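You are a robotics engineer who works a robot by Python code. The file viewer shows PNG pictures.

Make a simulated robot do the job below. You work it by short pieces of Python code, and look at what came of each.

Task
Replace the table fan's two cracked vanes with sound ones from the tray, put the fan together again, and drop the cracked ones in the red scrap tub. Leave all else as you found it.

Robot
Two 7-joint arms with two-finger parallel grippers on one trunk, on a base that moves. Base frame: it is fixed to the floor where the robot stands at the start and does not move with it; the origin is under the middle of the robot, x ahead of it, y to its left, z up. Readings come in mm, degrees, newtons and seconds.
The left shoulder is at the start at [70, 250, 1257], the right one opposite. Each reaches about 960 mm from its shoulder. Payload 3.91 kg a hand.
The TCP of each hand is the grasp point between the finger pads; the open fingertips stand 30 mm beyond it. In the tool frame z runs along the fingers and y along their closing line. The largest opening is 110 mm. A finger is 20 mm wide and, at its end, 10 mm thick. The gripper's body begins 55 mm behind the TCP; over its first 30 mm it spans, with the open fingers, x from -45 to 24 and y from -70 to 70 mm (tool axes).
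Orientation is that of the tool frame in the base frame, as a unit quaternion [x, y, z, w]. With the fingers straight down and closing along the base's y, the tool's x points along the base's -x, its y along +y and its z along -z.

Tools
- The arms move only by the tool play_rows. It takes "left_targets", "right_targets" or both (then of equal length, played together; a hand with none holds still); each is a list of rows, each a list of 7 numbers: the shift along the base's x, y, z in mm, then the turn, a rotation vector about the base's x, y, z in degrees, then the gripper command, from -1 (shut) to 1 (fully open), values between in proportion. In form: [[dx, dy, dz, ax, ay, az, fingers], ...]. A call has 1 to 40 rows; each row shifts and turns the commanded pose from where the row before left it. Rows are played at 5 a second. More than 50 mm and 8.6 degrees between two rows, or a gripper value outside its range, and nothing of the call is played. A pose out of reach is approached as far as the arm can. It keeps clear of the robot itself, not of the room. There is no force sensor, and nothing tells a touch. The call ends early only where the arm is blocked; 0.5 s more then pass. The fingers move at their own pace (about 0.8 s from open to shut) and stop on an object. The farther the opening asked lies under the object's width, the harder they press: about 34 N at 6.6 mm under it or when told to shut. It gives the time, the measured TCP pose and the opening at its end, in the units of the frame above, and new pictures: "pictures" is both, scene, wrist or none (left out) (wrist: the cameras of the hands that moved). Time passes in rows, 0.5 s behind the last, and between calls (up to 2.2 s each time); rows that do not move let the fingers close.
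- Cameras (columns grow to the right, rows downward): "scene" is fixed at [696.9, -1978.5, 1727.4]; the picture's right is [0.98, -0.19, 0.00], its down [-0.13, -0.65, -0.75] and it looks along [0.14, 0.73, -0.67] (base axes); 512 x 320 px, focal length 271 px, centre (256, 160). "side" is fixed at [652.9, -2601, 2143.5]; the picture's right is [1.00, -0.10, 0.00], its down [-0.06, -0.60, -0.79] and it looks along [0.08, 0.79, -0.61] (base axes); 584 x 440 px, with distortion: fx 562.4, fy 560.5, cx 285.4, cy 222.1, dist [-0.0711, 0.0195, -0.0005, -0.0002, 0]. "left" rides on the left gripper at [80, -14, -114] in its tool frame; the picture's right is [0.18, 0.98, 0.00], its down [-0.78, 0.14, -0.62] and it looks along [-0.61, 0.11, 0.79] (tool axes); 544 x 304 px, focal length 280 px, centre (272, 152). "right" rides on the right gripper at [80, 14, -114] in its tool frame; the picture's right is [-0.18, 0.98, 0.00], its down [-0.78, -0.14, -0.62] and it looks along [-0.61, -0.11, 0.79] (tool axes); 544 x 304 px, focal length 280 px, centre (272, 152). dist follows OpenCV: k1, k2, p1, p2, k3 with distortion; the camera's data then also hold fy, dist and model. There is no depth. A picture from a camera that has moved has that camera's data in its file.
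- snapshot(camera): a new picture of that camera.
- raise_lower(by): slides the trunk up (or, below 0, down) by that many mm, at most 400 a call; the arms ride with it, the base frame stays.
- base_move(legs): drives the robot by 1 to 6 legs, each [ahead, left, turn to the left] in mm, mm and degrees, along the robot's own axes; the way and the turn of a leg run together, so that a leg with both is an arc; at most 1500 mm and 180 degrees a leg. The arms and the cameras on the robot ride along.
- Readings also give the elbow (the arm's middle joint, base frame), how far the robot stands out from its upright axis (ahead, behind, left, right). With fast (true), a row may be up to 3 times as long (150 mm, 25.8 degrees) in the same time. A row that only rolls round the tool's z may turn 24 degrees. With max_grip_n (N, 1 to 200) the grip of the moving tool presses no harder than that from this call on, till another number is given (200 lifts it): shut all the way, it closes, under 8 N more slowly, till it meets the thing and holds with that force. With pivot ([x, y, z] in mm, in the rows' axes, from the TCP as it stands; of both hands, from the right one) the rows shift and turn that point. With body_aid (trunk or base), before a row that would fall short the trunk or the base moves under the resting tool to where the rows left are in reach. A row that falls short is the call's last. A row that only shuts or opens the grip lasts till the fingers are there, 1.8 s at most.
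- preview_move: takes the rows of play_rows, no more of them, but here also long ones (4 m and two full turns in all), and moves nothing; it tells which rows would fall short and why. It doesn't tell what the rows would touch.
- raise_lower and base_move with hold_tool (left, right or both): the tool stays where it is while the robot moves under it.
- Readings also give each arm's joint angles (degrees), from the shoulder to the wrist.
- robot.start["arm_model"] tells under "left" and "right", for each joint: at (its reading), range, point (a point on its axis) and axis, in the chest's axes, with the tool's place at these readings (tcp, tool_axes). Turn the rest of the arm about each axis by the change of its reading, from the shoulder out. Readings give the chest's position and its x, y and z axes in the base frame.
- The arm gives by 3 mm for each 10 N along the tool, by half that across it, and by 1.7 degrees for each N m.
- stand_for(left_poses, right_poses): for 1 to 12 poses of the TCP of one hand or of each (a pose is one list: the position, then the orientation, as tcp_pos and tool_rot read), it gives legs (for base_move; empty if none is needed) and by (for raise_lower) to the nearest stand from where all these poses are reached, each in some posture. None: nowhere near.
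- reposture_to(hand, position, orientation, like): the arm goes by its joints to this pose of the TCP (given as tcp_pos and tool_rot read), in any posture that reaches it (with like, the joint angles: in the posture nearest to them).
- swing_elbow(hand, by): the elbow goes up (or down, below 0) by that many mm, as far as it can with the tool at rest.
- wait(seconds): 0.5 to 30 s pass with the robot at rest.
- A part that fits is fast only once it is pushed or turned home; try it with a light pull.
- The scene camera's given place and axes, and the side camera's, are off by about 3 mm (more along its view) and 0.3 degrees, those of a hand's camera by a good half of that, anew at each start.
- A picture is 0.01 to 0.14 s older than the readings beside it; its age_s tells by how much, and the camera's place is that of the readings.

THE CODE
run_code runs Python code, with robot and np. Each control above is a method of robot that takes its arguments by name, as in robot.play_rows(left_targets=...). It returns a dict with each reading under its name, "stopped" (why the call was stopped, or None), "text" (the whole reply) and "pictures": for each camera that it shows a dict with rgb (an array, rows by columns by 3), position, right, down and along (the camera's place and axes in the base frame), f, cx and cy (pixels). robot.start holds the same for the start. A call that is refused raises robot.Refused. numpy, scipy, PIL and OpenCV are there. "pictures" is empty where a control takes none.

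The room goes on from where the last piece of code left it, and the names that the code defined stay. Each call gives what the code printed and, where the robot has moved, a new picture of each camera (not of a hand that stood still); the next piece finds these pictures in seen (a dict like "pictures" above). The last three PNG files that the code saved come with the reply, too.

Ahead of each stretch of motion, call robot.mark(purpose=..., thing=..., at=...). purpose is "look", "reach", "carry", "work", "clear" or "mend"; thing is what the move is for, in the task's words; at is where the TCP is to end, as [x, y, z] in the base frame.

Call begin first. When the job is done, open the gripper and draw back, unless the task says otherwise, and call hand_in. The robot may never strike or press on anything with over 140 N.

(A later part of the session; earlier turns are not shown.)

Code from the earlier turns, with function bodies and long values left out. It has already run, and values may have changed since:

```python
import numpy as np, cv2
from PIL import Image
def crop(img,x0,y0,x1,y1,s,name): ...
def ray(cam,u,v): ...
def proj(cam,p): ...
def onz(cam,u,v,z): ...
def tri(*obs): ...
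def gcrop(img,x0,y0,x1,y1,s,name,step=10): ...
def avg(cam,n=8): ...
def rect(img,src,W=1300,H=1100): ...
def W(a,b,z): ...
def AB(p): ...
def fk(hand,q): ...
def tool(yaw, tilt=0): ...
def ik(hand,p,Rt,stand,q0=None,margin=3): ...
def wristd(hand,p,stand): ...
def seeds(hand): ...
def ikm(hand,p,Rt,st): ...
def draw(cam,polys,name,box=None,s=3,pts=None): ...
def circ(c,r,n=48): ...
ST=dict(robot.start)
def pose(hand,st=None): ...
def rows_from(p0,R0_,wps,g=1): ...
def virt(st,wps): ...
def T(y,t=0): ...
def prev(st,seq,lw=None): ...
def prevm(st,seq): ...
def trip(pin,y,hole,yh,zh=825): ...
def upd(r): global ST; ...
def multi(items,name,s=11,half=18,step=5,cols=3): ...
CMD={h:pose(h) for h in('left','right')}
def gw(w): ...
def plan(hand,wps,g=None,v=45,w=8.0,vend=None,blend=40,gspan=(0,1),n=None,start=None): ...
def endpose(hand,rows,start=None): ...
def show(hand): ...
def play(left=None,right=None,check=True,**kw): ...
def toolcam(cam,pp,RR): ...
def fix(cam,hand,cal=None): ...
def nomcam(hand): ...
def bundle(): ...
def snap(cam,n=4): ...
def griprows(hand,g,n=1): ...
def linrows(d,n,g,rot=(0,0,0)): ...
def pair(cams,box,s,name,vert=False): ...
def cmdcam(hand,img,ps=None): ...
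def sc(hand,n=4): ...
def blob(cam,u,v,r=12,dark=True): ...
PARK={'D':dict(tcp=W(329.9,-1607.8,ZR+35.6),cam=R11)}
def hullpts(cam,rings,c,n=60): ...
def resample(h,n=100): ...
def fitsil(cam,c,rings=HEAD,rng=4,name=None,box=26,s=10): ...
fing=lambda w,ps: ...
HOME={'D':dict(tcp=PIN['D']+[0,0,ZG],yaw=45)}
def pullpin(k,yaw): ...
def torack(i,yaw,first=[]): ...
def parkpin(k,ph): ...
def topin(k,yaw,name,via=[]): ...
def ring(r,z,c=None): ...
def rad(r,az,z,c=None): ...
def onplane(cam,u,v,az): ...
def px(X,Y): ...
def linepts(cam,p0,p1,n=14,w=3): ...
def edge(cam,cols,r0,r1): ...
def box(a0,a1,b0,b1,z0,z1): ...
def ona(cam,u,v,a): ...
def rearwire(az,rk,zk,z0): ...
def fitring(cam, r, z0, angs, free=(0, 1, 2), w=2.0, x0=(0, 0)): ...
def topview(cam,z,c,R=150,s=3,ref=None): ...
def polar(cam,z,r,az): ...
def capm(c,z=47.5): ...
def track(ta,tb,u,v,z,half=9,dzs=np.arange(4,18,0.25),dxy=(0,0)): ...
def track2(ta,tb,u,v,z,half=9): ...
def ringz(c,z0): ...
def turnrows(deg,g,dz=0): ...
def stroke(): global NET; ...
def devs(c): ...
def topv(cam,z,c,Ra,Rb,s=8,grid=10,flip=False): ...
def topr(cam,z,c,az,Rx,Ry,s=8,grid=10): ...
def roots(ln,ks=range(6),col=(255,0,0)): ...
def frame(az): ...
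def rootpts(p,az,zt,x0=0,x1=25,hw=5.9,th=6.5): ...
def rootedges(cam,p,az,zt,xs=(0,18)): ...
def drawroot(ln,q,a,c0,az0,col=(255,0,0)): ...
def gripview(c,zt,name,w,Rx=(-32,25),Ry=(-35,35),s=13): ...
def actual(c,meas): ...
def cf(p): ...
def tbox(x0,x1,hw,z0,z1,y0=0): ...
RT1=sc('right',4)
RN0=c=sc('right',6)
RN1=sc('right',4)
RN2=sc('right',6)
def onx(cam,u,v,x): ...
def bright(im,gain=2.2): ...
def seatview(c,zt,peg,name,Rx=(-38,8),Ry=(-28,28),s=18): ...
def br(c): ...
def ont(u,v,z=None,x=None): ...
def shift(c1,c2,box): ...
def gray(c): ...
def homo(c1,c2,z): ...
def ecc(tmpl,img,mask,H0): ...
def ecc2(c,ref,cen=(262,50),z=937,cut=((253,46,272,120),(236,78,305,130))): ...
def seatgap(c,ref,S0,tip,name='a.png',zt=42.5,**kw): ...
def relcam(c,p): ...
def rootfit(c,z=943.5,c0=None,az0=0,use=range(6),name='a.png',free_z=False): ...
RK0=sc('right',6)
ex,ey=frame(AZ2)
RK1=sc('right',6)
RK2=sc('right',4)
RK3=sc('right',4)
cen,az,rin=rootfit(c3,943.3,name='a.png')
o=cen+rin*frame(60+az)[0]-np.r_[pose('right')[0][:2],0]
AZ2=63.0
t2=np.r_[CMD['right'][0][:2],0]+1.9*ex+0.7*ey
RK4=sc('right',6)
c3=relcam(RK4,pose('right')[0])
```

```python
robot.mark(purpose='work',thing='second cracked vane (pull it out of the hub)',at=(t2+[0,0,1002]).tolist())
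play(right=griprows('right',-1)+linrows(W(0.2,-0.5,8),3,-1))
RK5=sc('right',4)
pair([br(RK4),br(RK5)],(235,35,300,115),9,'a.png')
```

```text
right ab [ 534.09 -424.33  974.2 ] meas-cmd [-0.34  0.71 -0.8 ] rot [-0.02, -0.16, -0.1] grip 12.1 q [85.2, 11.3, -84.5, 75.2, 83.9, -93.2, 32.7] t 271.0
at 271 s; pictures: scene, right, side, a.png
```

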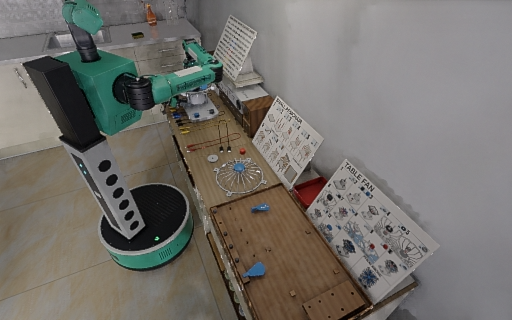

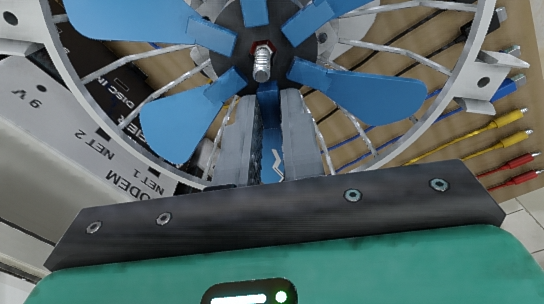

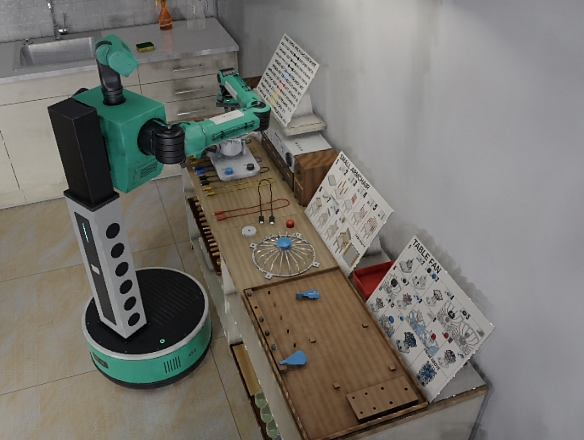

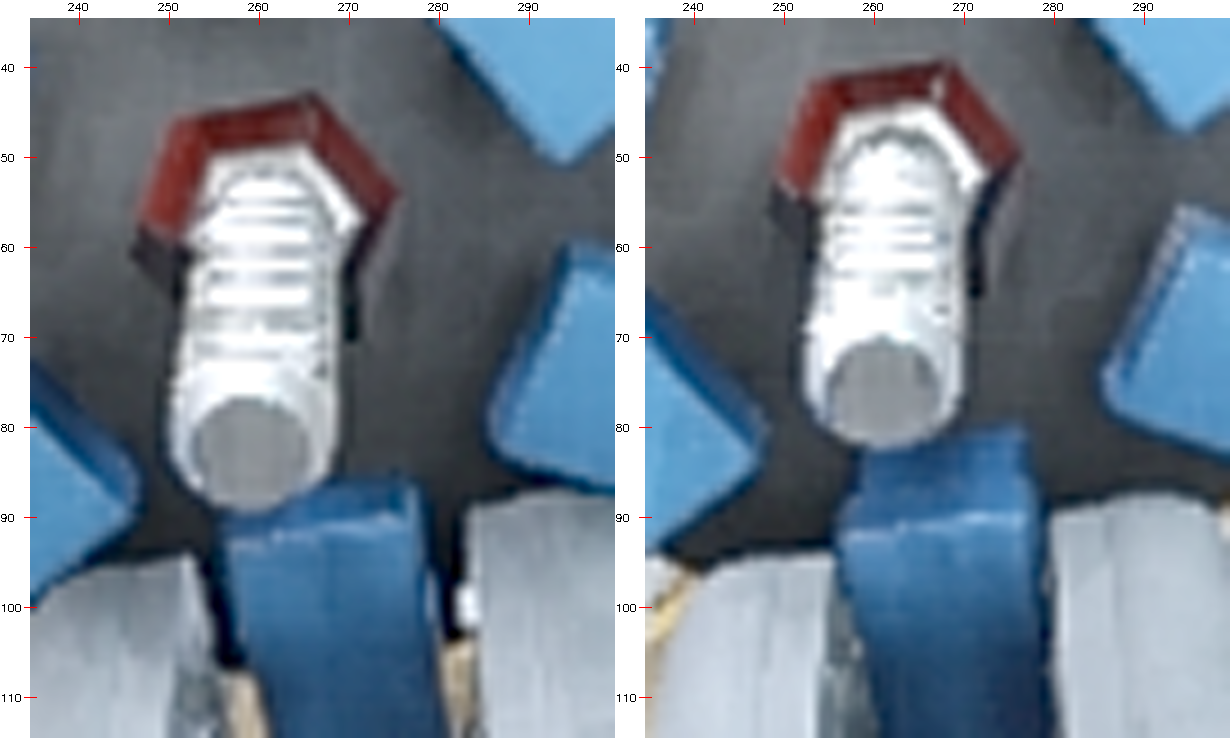

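```python
play(right=linrows([0,0,8],3,-1)+linrows([0,0,18],2,-1))
RK6=sc('right',6)
gcrop(bright(RK6['rgb']),225,10,305,115,8,'a.png')
gcrop(RN2,150,0,400,160,4,'b.png'); 
Image.fromarray(cv2.resize(RN0['rgb'],None,fx=2,fy=2,interpolation=cv2.INTER_CUBIC)).save('c.png'); print(AB(RN0['pose'][0]),AB(RT1['pose'][0]),PARK['v1'].keys() if isinstance(PARK['v1'],dict) else PARK['v1'])
```

```text
right ab [ 534.56 -423.31 1000.8 ] meas-cmd [ 0.13  1.72 -0.2 ] rot [-0.02, -0.16, -0.1] grip 12.1 q [86.9, 11.3, -83.0, 75.3, 85.1, -95.4, 32.8] t 272.5
[  338.5 -1422.5   833.5] [  490.  -1420.    850.3] dict_keys(['tcp', 'cam'])
at 272 s; pictures: scene, right, side, a.png, b.png, c.png
```

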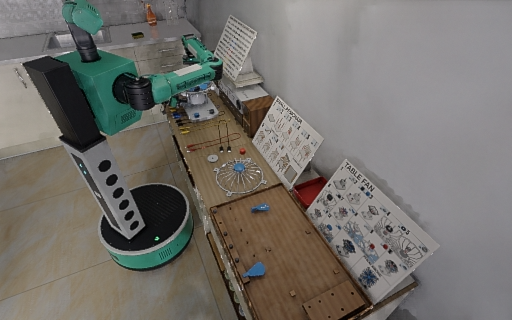

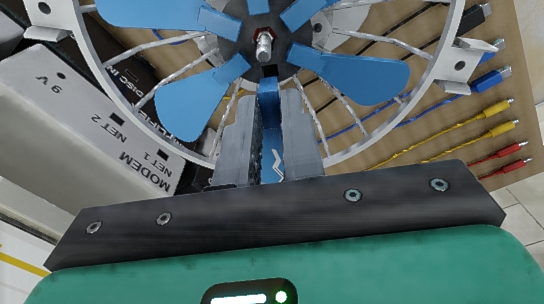

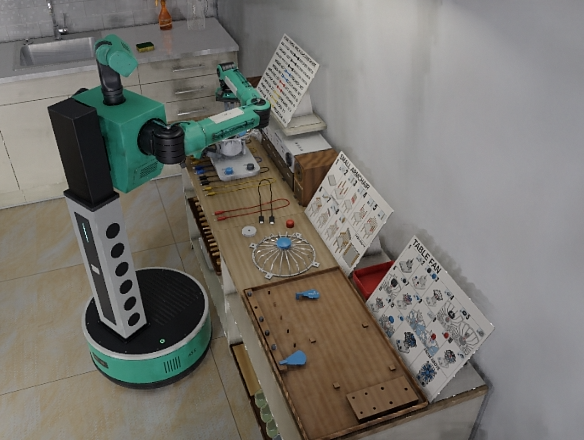

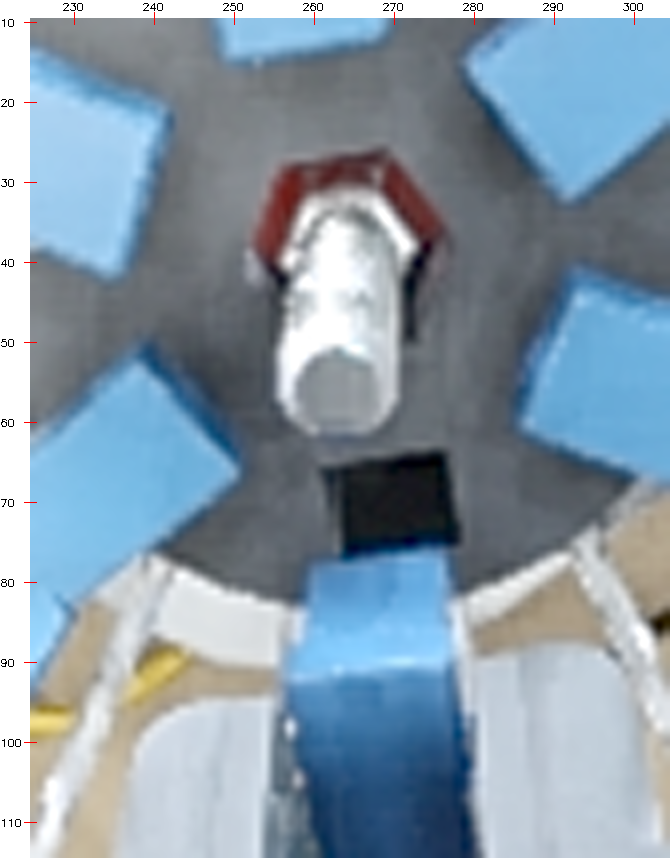

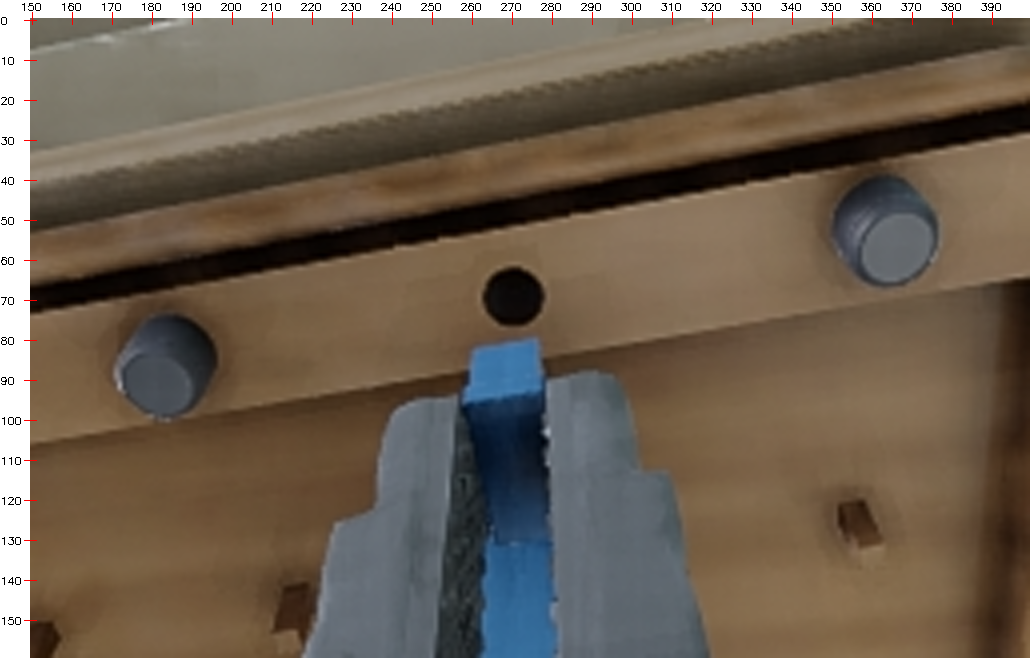

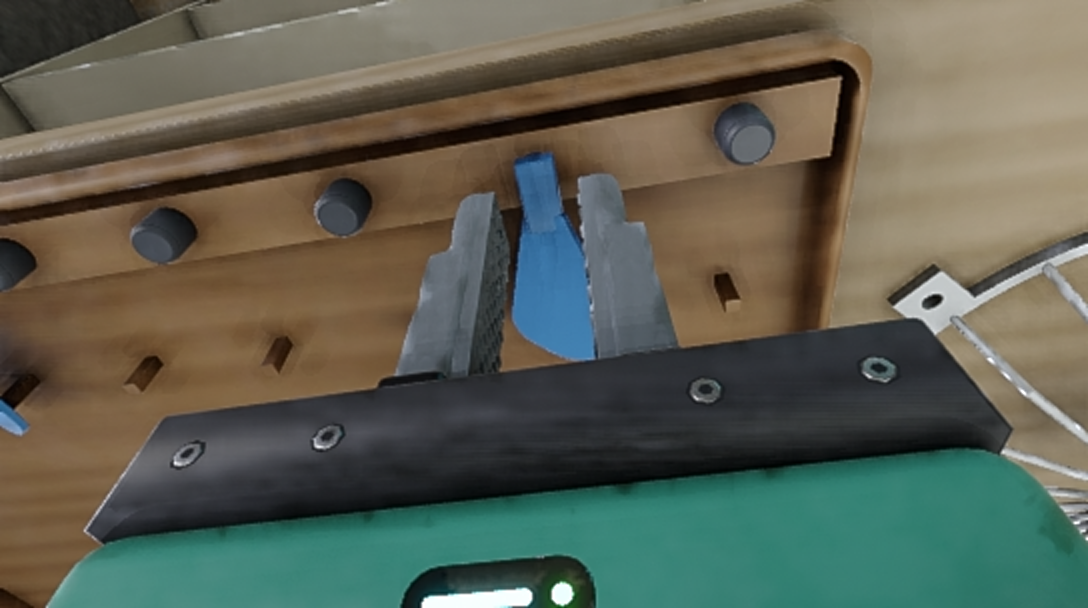

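```python
s=avg('side',6)
try: s=fix(s,'side')
except Exception as e: print(e)
im=topv(s,768,W(0,0,0),(290,760),(-1900,-1300),s=1.6,grid=50) if False else topv(s,768,W(520,-1600,0),(-230,240),(-300,300),s=2,grid=50)
Image.fromarray(im).save('a.png')
Image.fromarray(cv2.resize(PARK['v1']['cam']['rgb'],None,fx=2,fy=2,interpolation=cv2.INTER_CUBIC)).save('b.png'); print(AB(PARK['v1']['tcp']),AB(PARK['v1']['cam']['pose'][0]))
for z in(42,): print(ont(259.6,77.8,z),ont(276.2,75.3,z))
print(ont(256.5,92.6,23.5),ont(277,90,23.5))
```

```text
'side'
[  490.  -1420.    810.3] [  490.  -1420.    850.3]
[14.01 -4.21 42.  ] [13.8   5.63 42.  ]
[13.83 -5.29 23.5 ] [13.37  5.76 23.5 ]
at 272 s; pictures: a.png, b.png
```

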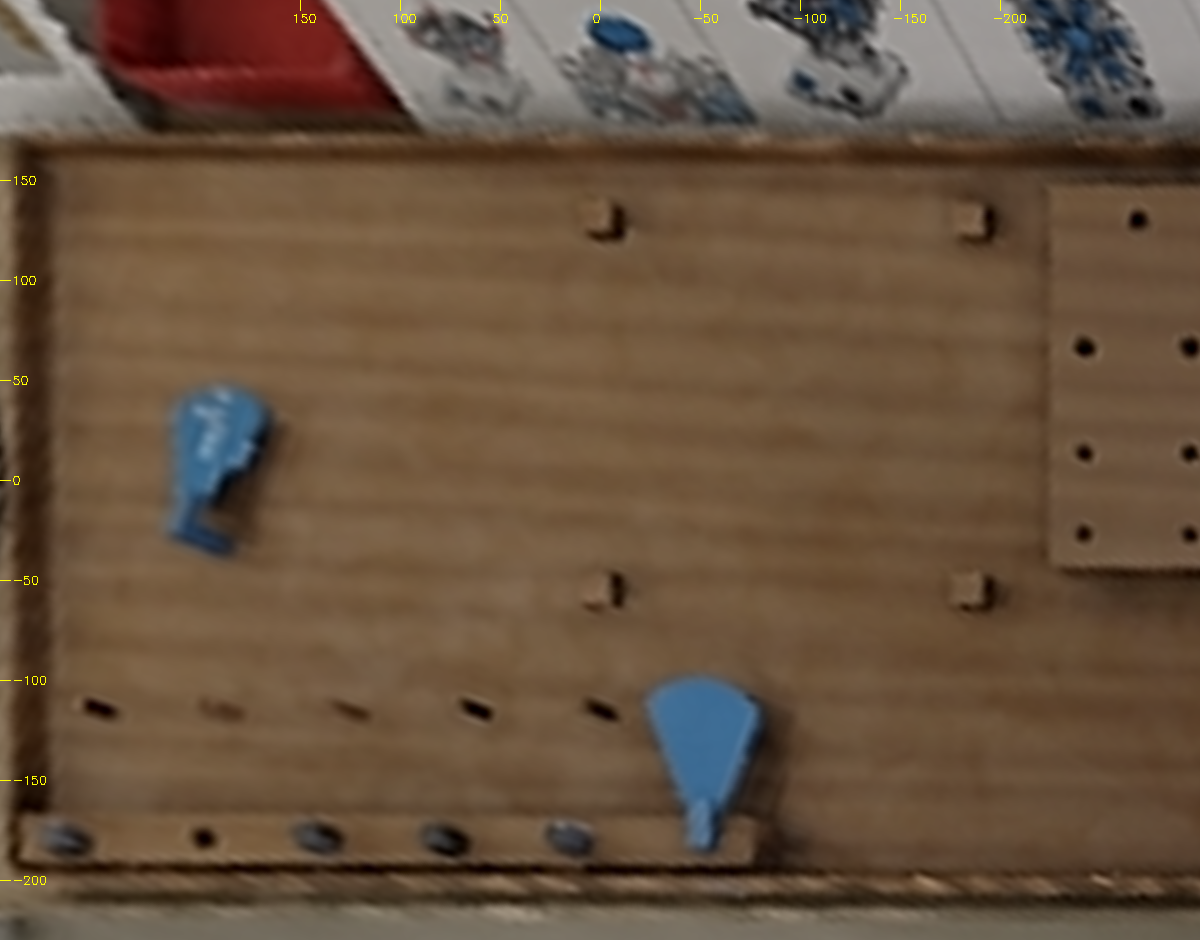

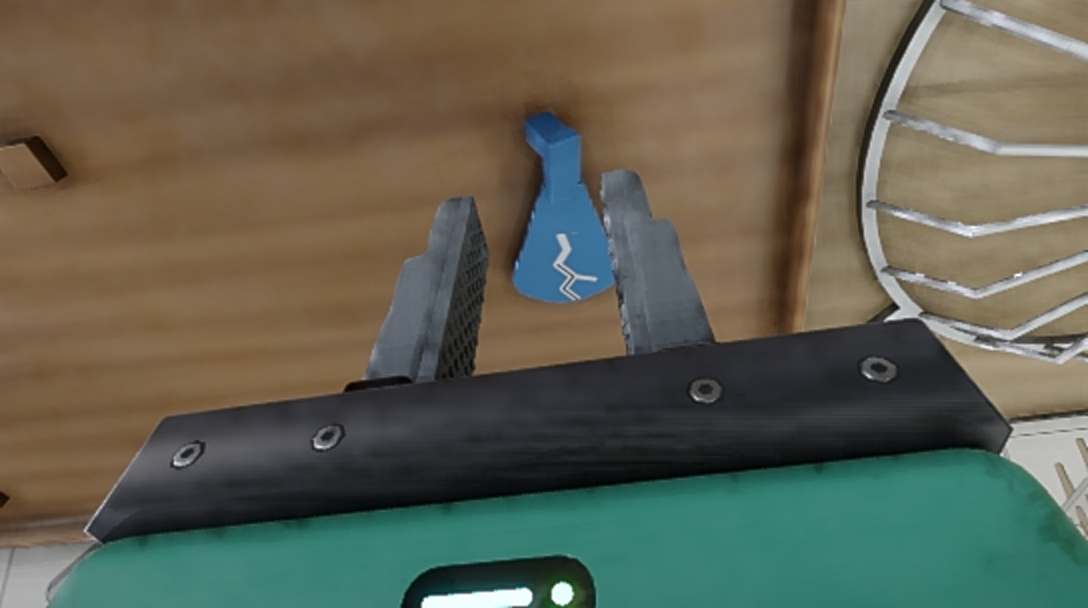

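```python
HOME['v2']=dict(tcp=CMD['right'][0].copy(),yaw=AZ2,cam=RK6,meas=pose('right')[0])
tp=W(490,-1522,809.5)
robot.mark(purpose='carry',thing='second cracked vane, to wait on the tray',at=tp.tolist())
p0=CMD['right'][0]
play(right=plan('right',[(p0+W(0,-10,45),T(AZ2)),(W(570,-750,1045),T(42)),(W(570,-950,1010),T(28)),(W(520,-1220,950),T(12)),(tp+[0,0,60],T(0)),(tp+[0,0,12],T(0))],blend=80)+linrows([0,0,-12],3,-1))
robot.mark(purpose='clear',thing='second cracked vane',at=(tp+[0,0,45]).tolist())
play(right=griprows('right',gw(30))+linrows([0,0,12],1,gw(30))+linrows([0,0,30],1,gw(30)))
c=sc('right',4); PARK['v2']=dict(tcp=tp,cam=c,meas=pose('right')[0]); Image.fromarray(cv2.resize(c['rgb'],None,fx=2,fy=2,interpolation=cv2.INTER_CUBIC)).save('c.png')
t5=W(338,-1668.5,817)
robot.mark(purpose='reach',thing='second sound vane',at=t5.tolist())
play(right=plan('right',[(W(440,-1570,875),T(0)),(t5+W(10,10,55),T(0)),(t5+[0,0,17],T(0))],g=gw(24),blend=40))
RN3=sc('right',6); c3=relcam(RN3,pose('right')[0])
gripview(br(c3),791,'a.png',24,Rx=(-25,25),Ry=(-28,28))
pair([RN0,RN3],(240,60,300,130),8,'b.png')
```

```text
right ab [  491.7  -1520.54   811.8 ] meas-cmd [1.7  1.46 2.3 ] rot [-0.01, 0.11, -0.01] grip 12.1 q [92.8, 122.3, -120.5, 66.1, 100.7, -63.8, -26.2] t 279.4
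right ab [  491.98 -1521.03   851.9 ] meas-cmd [1.98 0.97 0.4 ] rot [-0.03, 0.23, -0.01] grip 30.0 q [89.4, 124.2, -113.3, 68.8, 99.3, -68.1, -25.0] t 281.2
right ab [  339.65 -1665.08   832.3 ] meas-cmd [ 1.65  3.42 -1.7 ] rot [0.11, 0.01, 0.1] grip 24.3 q [101.8, 127.4, -118.5, 36.7, 101.4, -72.9, -58.6] t 283.2
at 283 s; pictures: scene, right, side, c.png, a.png, b.png
```

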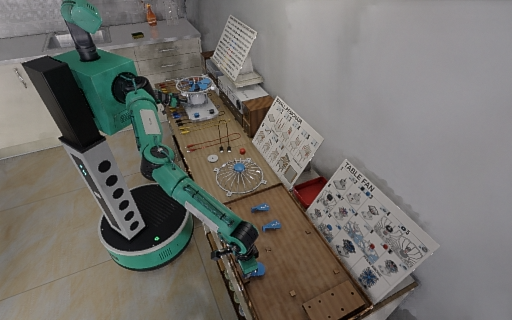

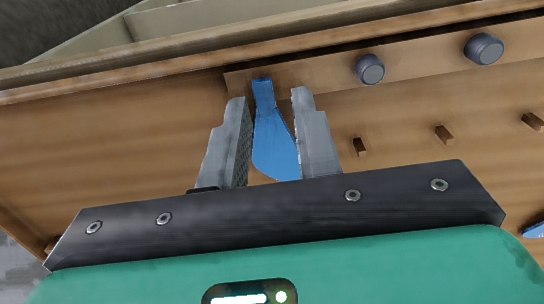

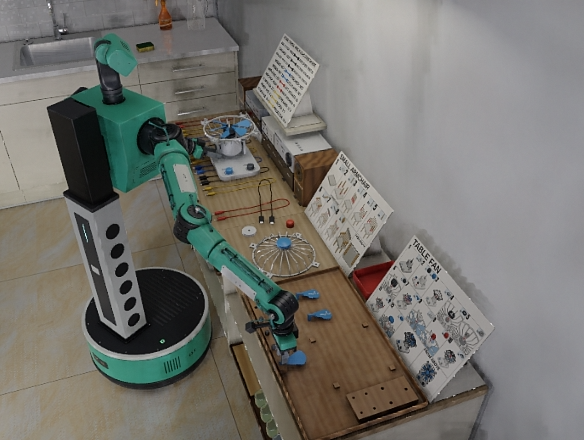

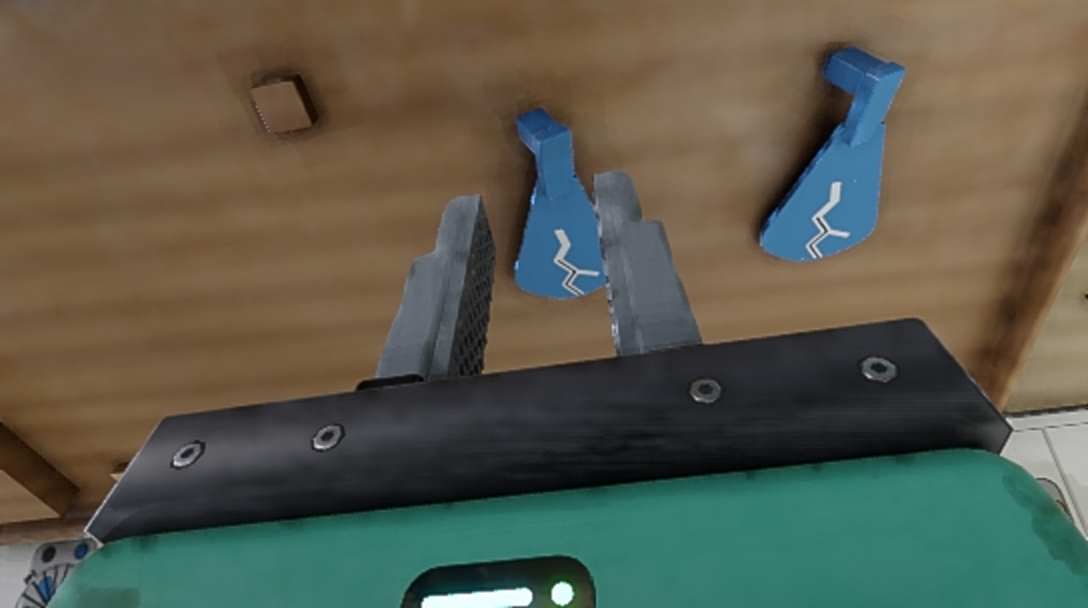

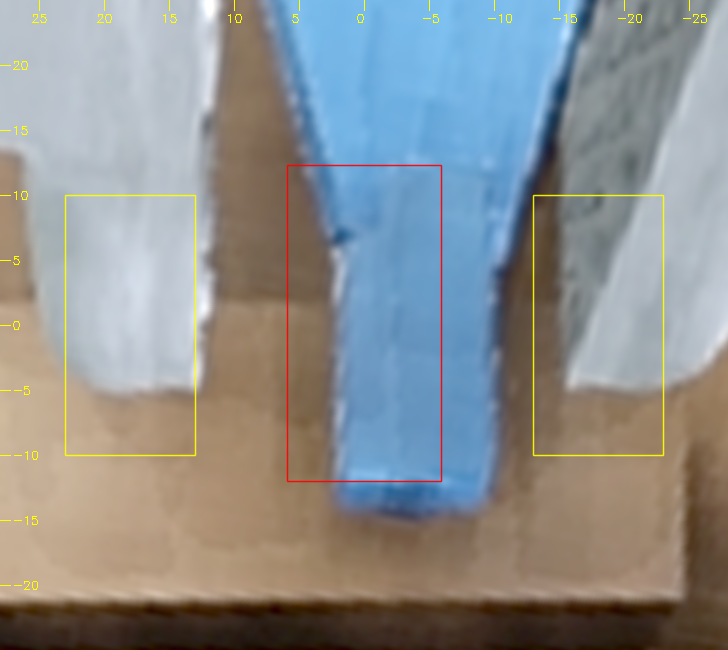

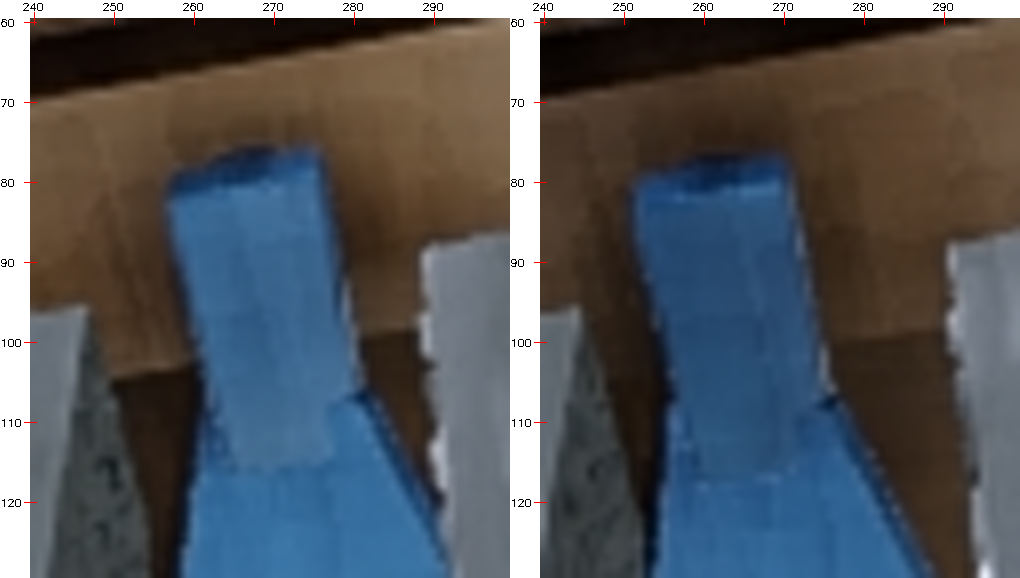

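```python
t5=np.r_[CMD['right'][0][:2],0]+W(-0.4,-3.9,0)
play(right=plan('right',[(t5+[0,0,826],T(-1)),(t5+[0,0,817.3],T(-1))],v=8,blend=3))
RN4=sc('right',6); c3=relcam(RN4,pose('right')[0])
pair([RN1,RN4],(240,70,300,135),9,'b.png')
```

```text
right ab [  336.85 -1671.48   816.6 ] meas-cmd [-0.75  0.92 -0.7 ] rot [0.2, 0.25, -0.16] grip 24.3 q [105.8, 125.9, -121.0, 31.6, 100.6, -72.9, -59.9] t 284.5
at 285 s; pictures: scene, right, side, b.png
```

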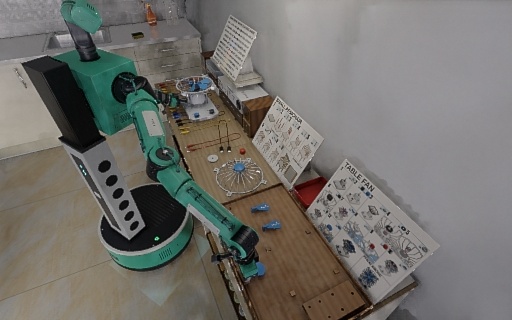

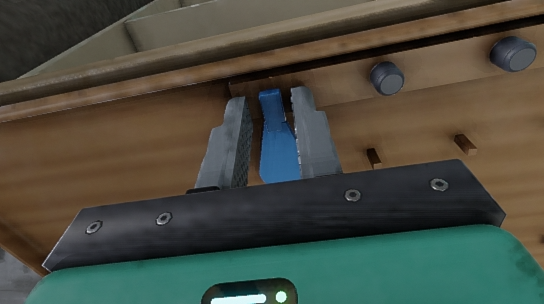

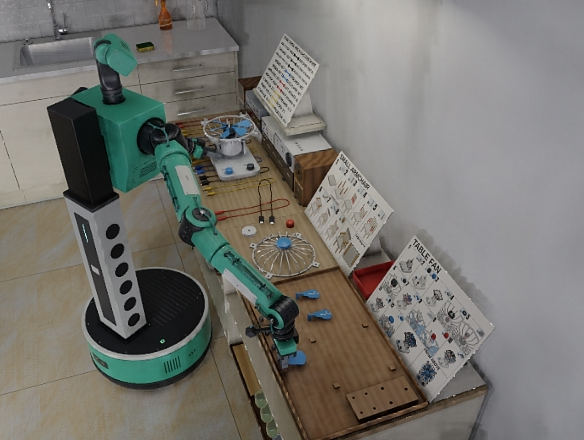

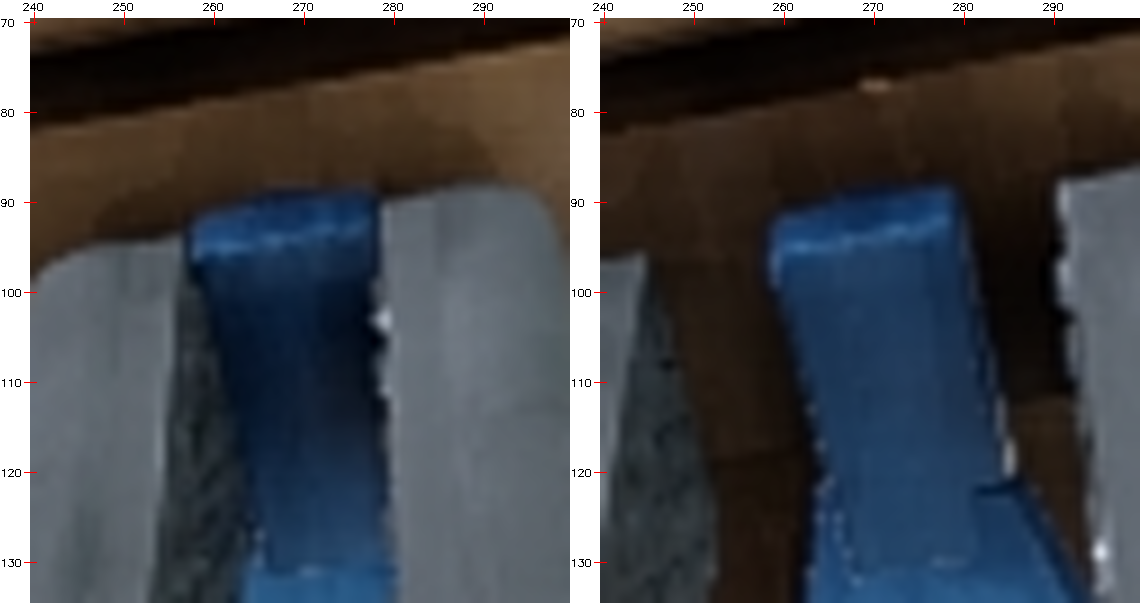

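```python
play(right=linrows(W(0,0.5,-0.8),1,gw(18))+griprows('right',-1))
assert 10<ST['right_grip_width']<13
robot.mark(purpose='carry',thing='second sound vane to the hub',at=(HOME['v2']['tcp']-[0,0,31]).tolist())
play(right=linrows([0,0,15],4,-1)+linrows([0,0,25],2,-1))
RN5=sc('right',6)
pair([RN2,RN5],(248,68,290,112),13,'b.png')
```

```text
right ab [  338.05 -1670.45   816.5 ] meas-cmd [0.45 1.45 0.  ] rot [0.01, -0.11, -0.27] grip 10.8 q [105.6, 126.3, -120.7, 32.5, 100.6, -72.5, -59.5] t 285.6
right ab [  336.99 -1672.14   856.5 ] meas-cmd [-0.61 -0.24  0.  ] rot [0.03, -0.23, -0.27] grip 10.8 q [99.0, 127.6, -114.9, 37.0, 101.2, -74.8, -57.4] t 287.3
at 287 s; pictures: scene, right, side, b.png
```

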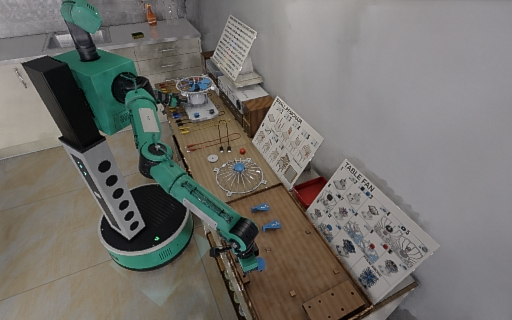

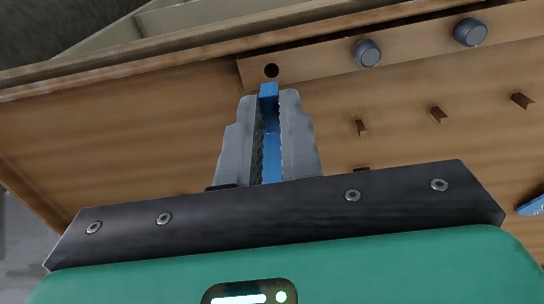

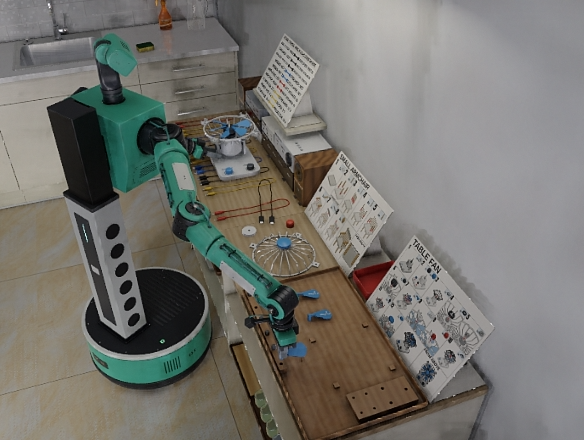

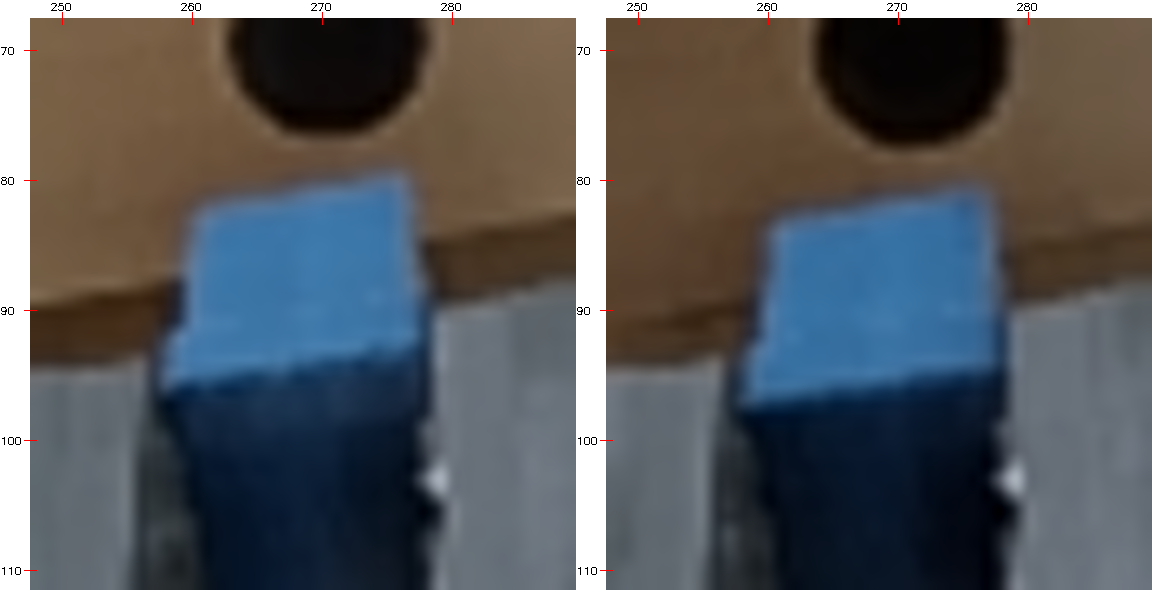

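```python
c3=relcam(RK6,HOME['v2']['meas']); cen,az,rin=rootfit(c3,943.3,use=(0,2,3,4,5),name='t.bmp')
TIP2=np.array([[260.4,83.2],[276.8,80.4]]); SEAT2=np.array([[260.9,65.5],[276.3,63.8]])
sp=[onz(c3,*p,937.3) for p in SEAT2]; sm=np.mean(sp,0); d=AB(sp[1]-sp[0]); print('seat',AB(sm),'az',np.degrees(np.arctan2(d[1],d[0]))-90,np.linalg.norm(d))
tipx=np.mean([ont(*p,44.2) for p in TIP2],0); print(tipx)
AZ2=60+az
t2=np.r_[(sm+0.3*frame(AZ2)[0]-T(AZ2)@tipx)[:2],0]; print(AB(t2),AZ2)
robot.mark(purpose='carry',thing='second sound vane to the hub',at=(t2+[0,0,970]).tolist())
p0=CMD['right'][0]
play(right=plan('right',[(p0+W(20,30,60),T(0)),(W(520,-1220,965),T(12)),(W(570,-950,1020),T(28)),(W(570,-750,1050),T(42)),(t2+W(0,-10,1050),T(AZ2)),(t2+[0,0,1004],T(AZ2))],blend=80)+linrows([0,0,-14],3,-1))
RL0=sc('right',6)
gcrop(bright(RL0['rgb']),240,30,295,105,11,'a.png',5)
cen,az,rin=rootfit(relcam(RL0,pose('right')[0]),943.3,use=(0,2,3,4,5),name='t.bmp')
```

```text
centre [ 520.34 -448.6 ] az 2.0719473324430036 r_in 15.925472622492746
seat [ 528.09 -434.41  937.3 ] az 59.2406604800463 10.036804480553553
[ 9.67  0.31 44.2 ]
[ 533.03 -425.75    0.  ] 62.071947332443
right ab [ 532.68 -424.58  990.7 ] meas-cmd [-0.36  1.17  0.7 ] rot [-0.0, 0.0, -0.16] grip 10.8 q [84.8, 11.2, -81.8, 75.6, 82.9, -95.5, 33.9] t 295.5
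centre [ 519.9 -450.1] az 2.2175965948348795 r_in 15.866116500133092
at 296 s; pictures: scene, right, side, a.png
```

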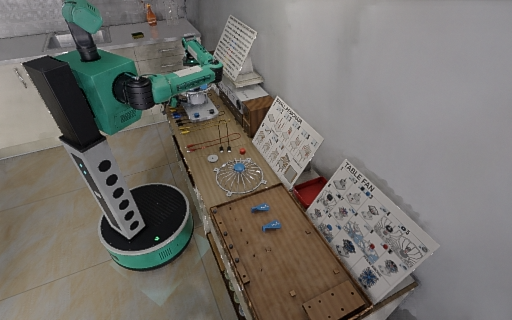

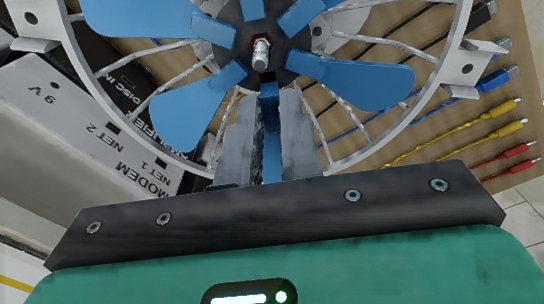

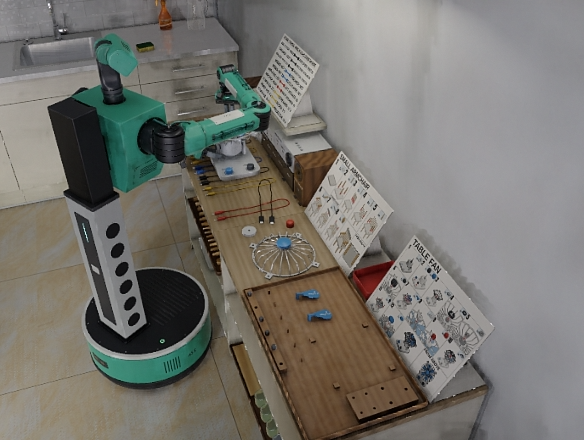

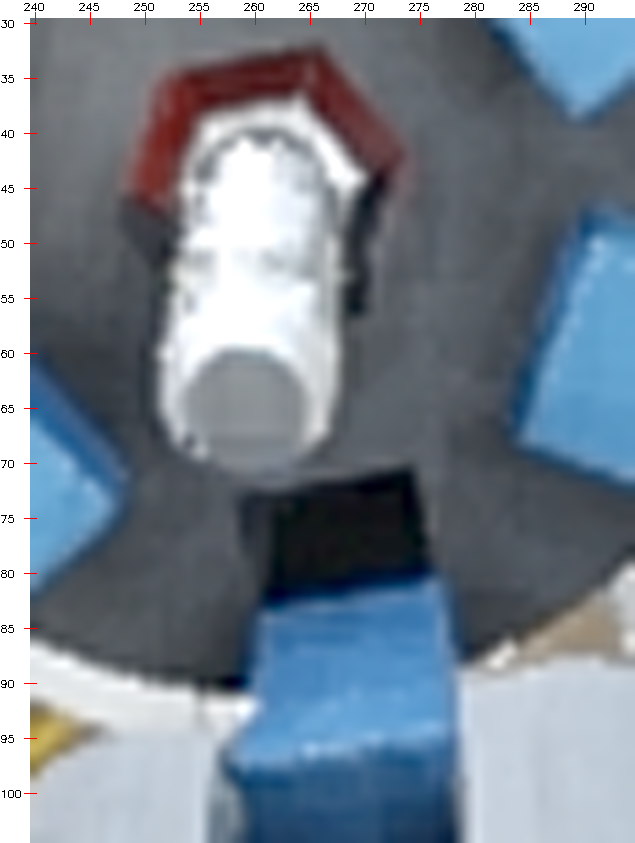

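```python
zh=pose('right')[0][2]-937.3
s_=np.mean([ont(258.5,72.7,zh),ont(274.5,70.3,zh)],0); e=(s_-tipx)[:2]-[0.3,0]; print(s_,tipx,e)
Rm=CMD['right'][1]
play(right=linrows(Rm@np.r_[e,4],1,-1)+linrows([0,0,-3.5],1,-1))
RL1=sc('right',6)
gcrop(bright(RL1['rgb']),240,30,295,105,11,'a.png',5)
```

```text
[12.54 -0.56 53.4 ] [ 9.67  0.31 44.2 ] [ 2.58 -0.87]
right ab [ 532.02 -427.1   982.5 ] meas-cmd [-0.57  1.33 -0.  ] rot [-0.0, 0.0, -0.16] grip 10.8 q [84.1, 11.8, -82.0, 76.4, 82.5, -95.0, 34.2] t 296.2
at 296 s; pictures: scene, right, side, a.png
```

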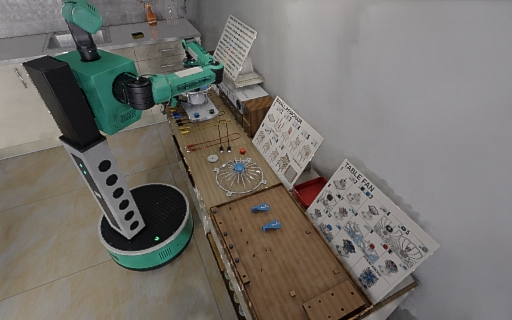

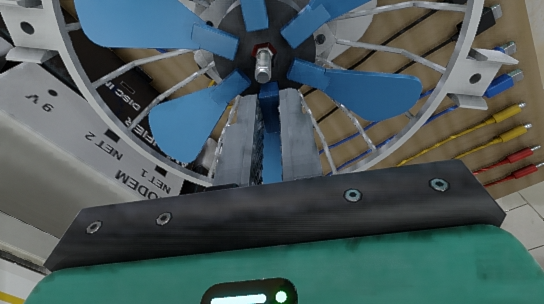

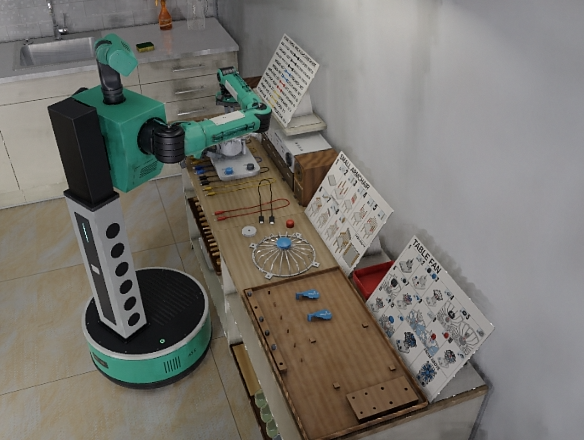

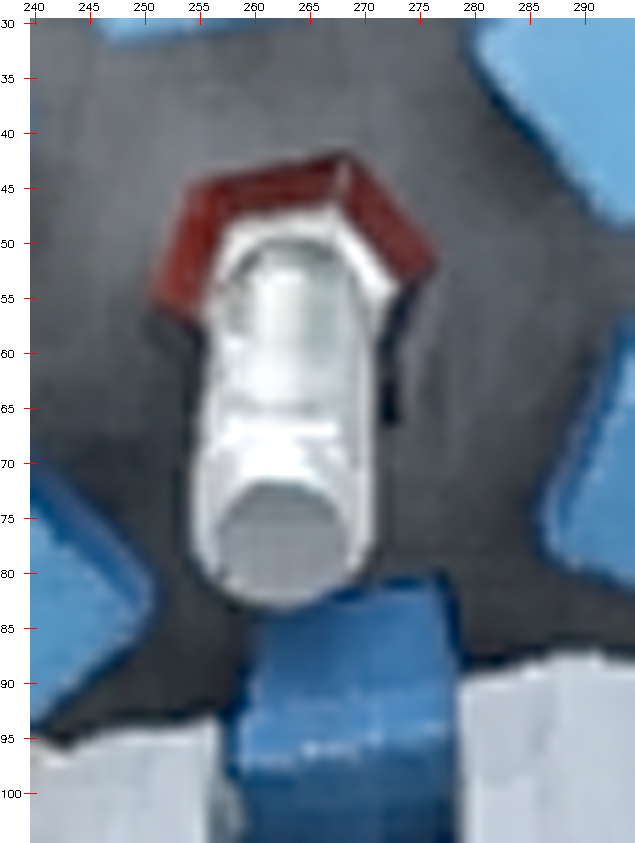

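```python
H,x=ecc2(RL1,RL0,cen=(262,54),z=940,cut=((252,48,273,130),(232,80,300,130)))
q=np.array([[258.5,72.7,1],[274.5,70.3,1]])@np.linalg.inv(H).T; S=q[:,:2]/q[:,2:]; print(S,x)
w=cv2.warpPerspective(bright(RL0['rgb']),H,(544,304),flags=cv2.INTER_CUBIC|cv2.WARP_INVERSE_MAP)
pair([dict(rgb=w),br(RL1)],(240,35,295,105),11,'a.png')
```

```text
[[260.98  83.01]
 [277.39  80.64]] [ -0.69  -1.52   0.19  -0.24   1.03 -10.93]
at 296 s; pictures: a.png
```

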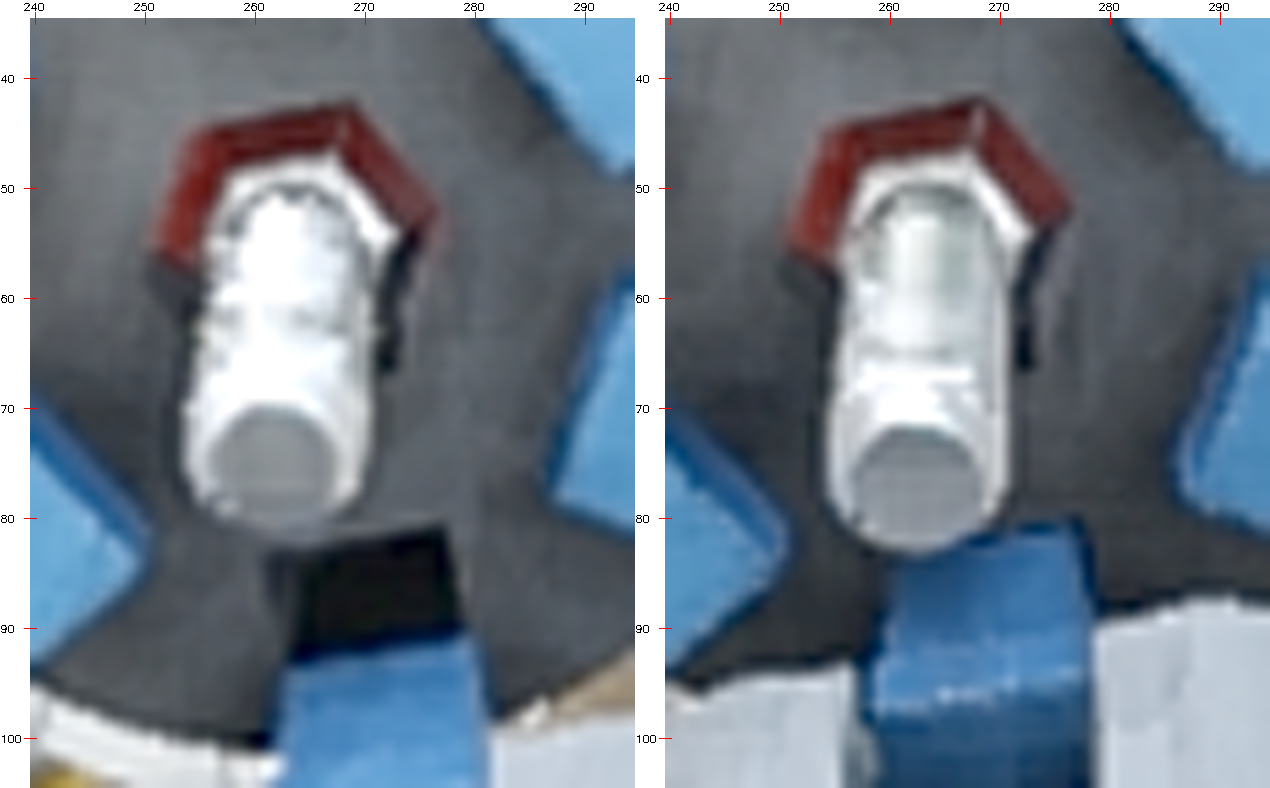

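```python
robot.mark(purpose='work',thing='second sound vane (press it home in the hub)',at=(CMD['right'][0]-[0,0,13]).tolist())
play(right=linrows(Rm@np.array([-0.35,0.35,1.5]),1,-1)+linrows([0,0,-5],2,-1))
RL2=sc('right',4); ok=pose('right')[0][2]-CMD['right'][0][2]<2.2
if ok:
    play(right=linrows([0,0,-12],4,-1))
RL3=sc('right',6)
pair([br(RL1),br(RL2),br(RL3)],(240,40,295,110),8,'a.png')
```

```text
right ab [ 531.25 -426.9   976.  ] meas-cmd [-1.2   1.06 -0.  ] rot [-0.0, 0.0, -0.16] grip 10.8 q [84.5, 11.7, -83.3, 76.3, 83.2, -93.9, 34.3] t 297.2
right ab [ 531.6  -427.92  971.4 ] meas-cmd [-0.85  0.04  7.4 ] rot [-0.0, 0.0, -0.32] grip 10.8 q [83.9, 11.7, -83.4, 76.0, 82.7, -93.5, 34.1] t 298.2
at 298 s; pictures: scene, right, side, a.png
```

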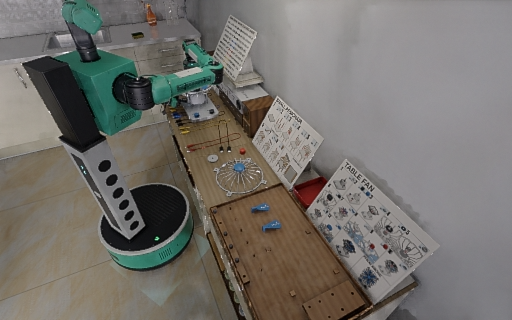

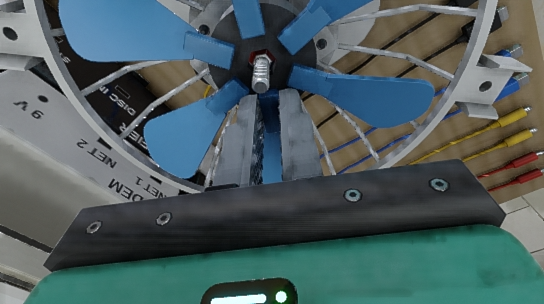

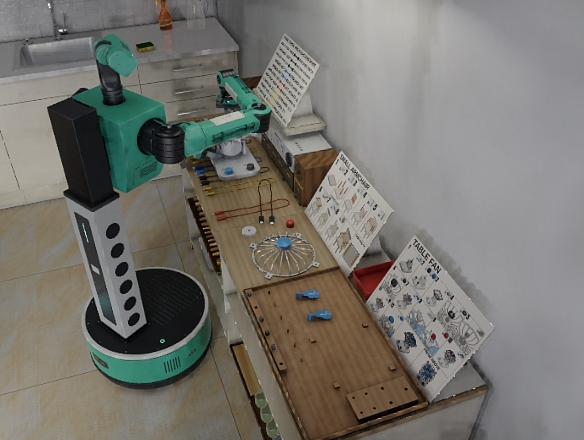

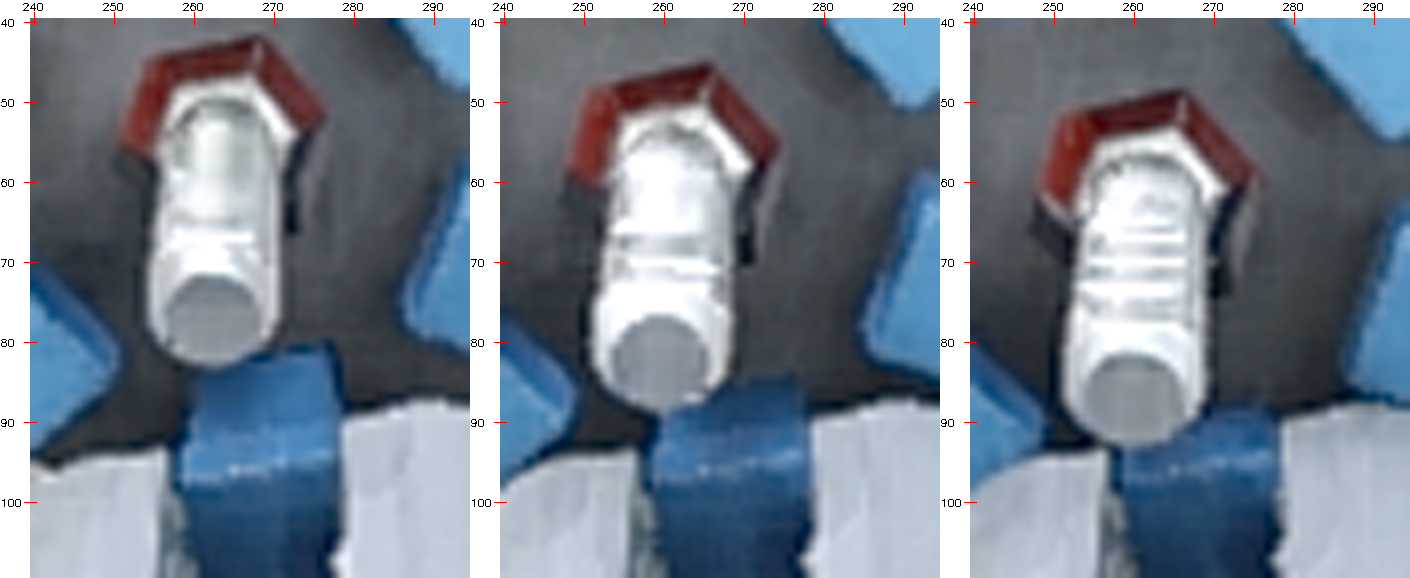

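```python
robot.mark(purpose='clear',thing='second sound vane',at=(CMD['right'][0]+[0,0,30]).tolist())
play(right=linrows([0,0,7.5],1,-1)+griprows('right',gw(16))+linrows([0,0,8],1,gw(16))+linrows([0,0,14.5],1,gw(16)))
RL4=sc('right',6)
H,x=ecc2(RL4,RK0,cen=(262,48),z=943,cut=((246,30,278,130),(240,77,300,130))); print(x)
w=cv2.warpPerspective(bright(RK0['rgb']),H,(544,304),flags=cv2.INTER_CUBIC|cv2.WARP_INVERSE_MAP)
pair([dict(rgb=w),br(RL4)],(230,25,300,125),9,'a.png')
```

```text
right ab [ 531.73 -429.4   995.1 ] meas-cmd [-0.72 -1.44  1.1 ] rot [-0.07, 0.09, -0.16] grip 15.7 q [85.5, 11.7, -82.0, 76.5, 83.9, -95.8, 34.4] t 299.6
[ 0.01 -1.49  0.84  6.54  0.98  3.14]
at 300 s; pictures: scene, right, side, a.png
```

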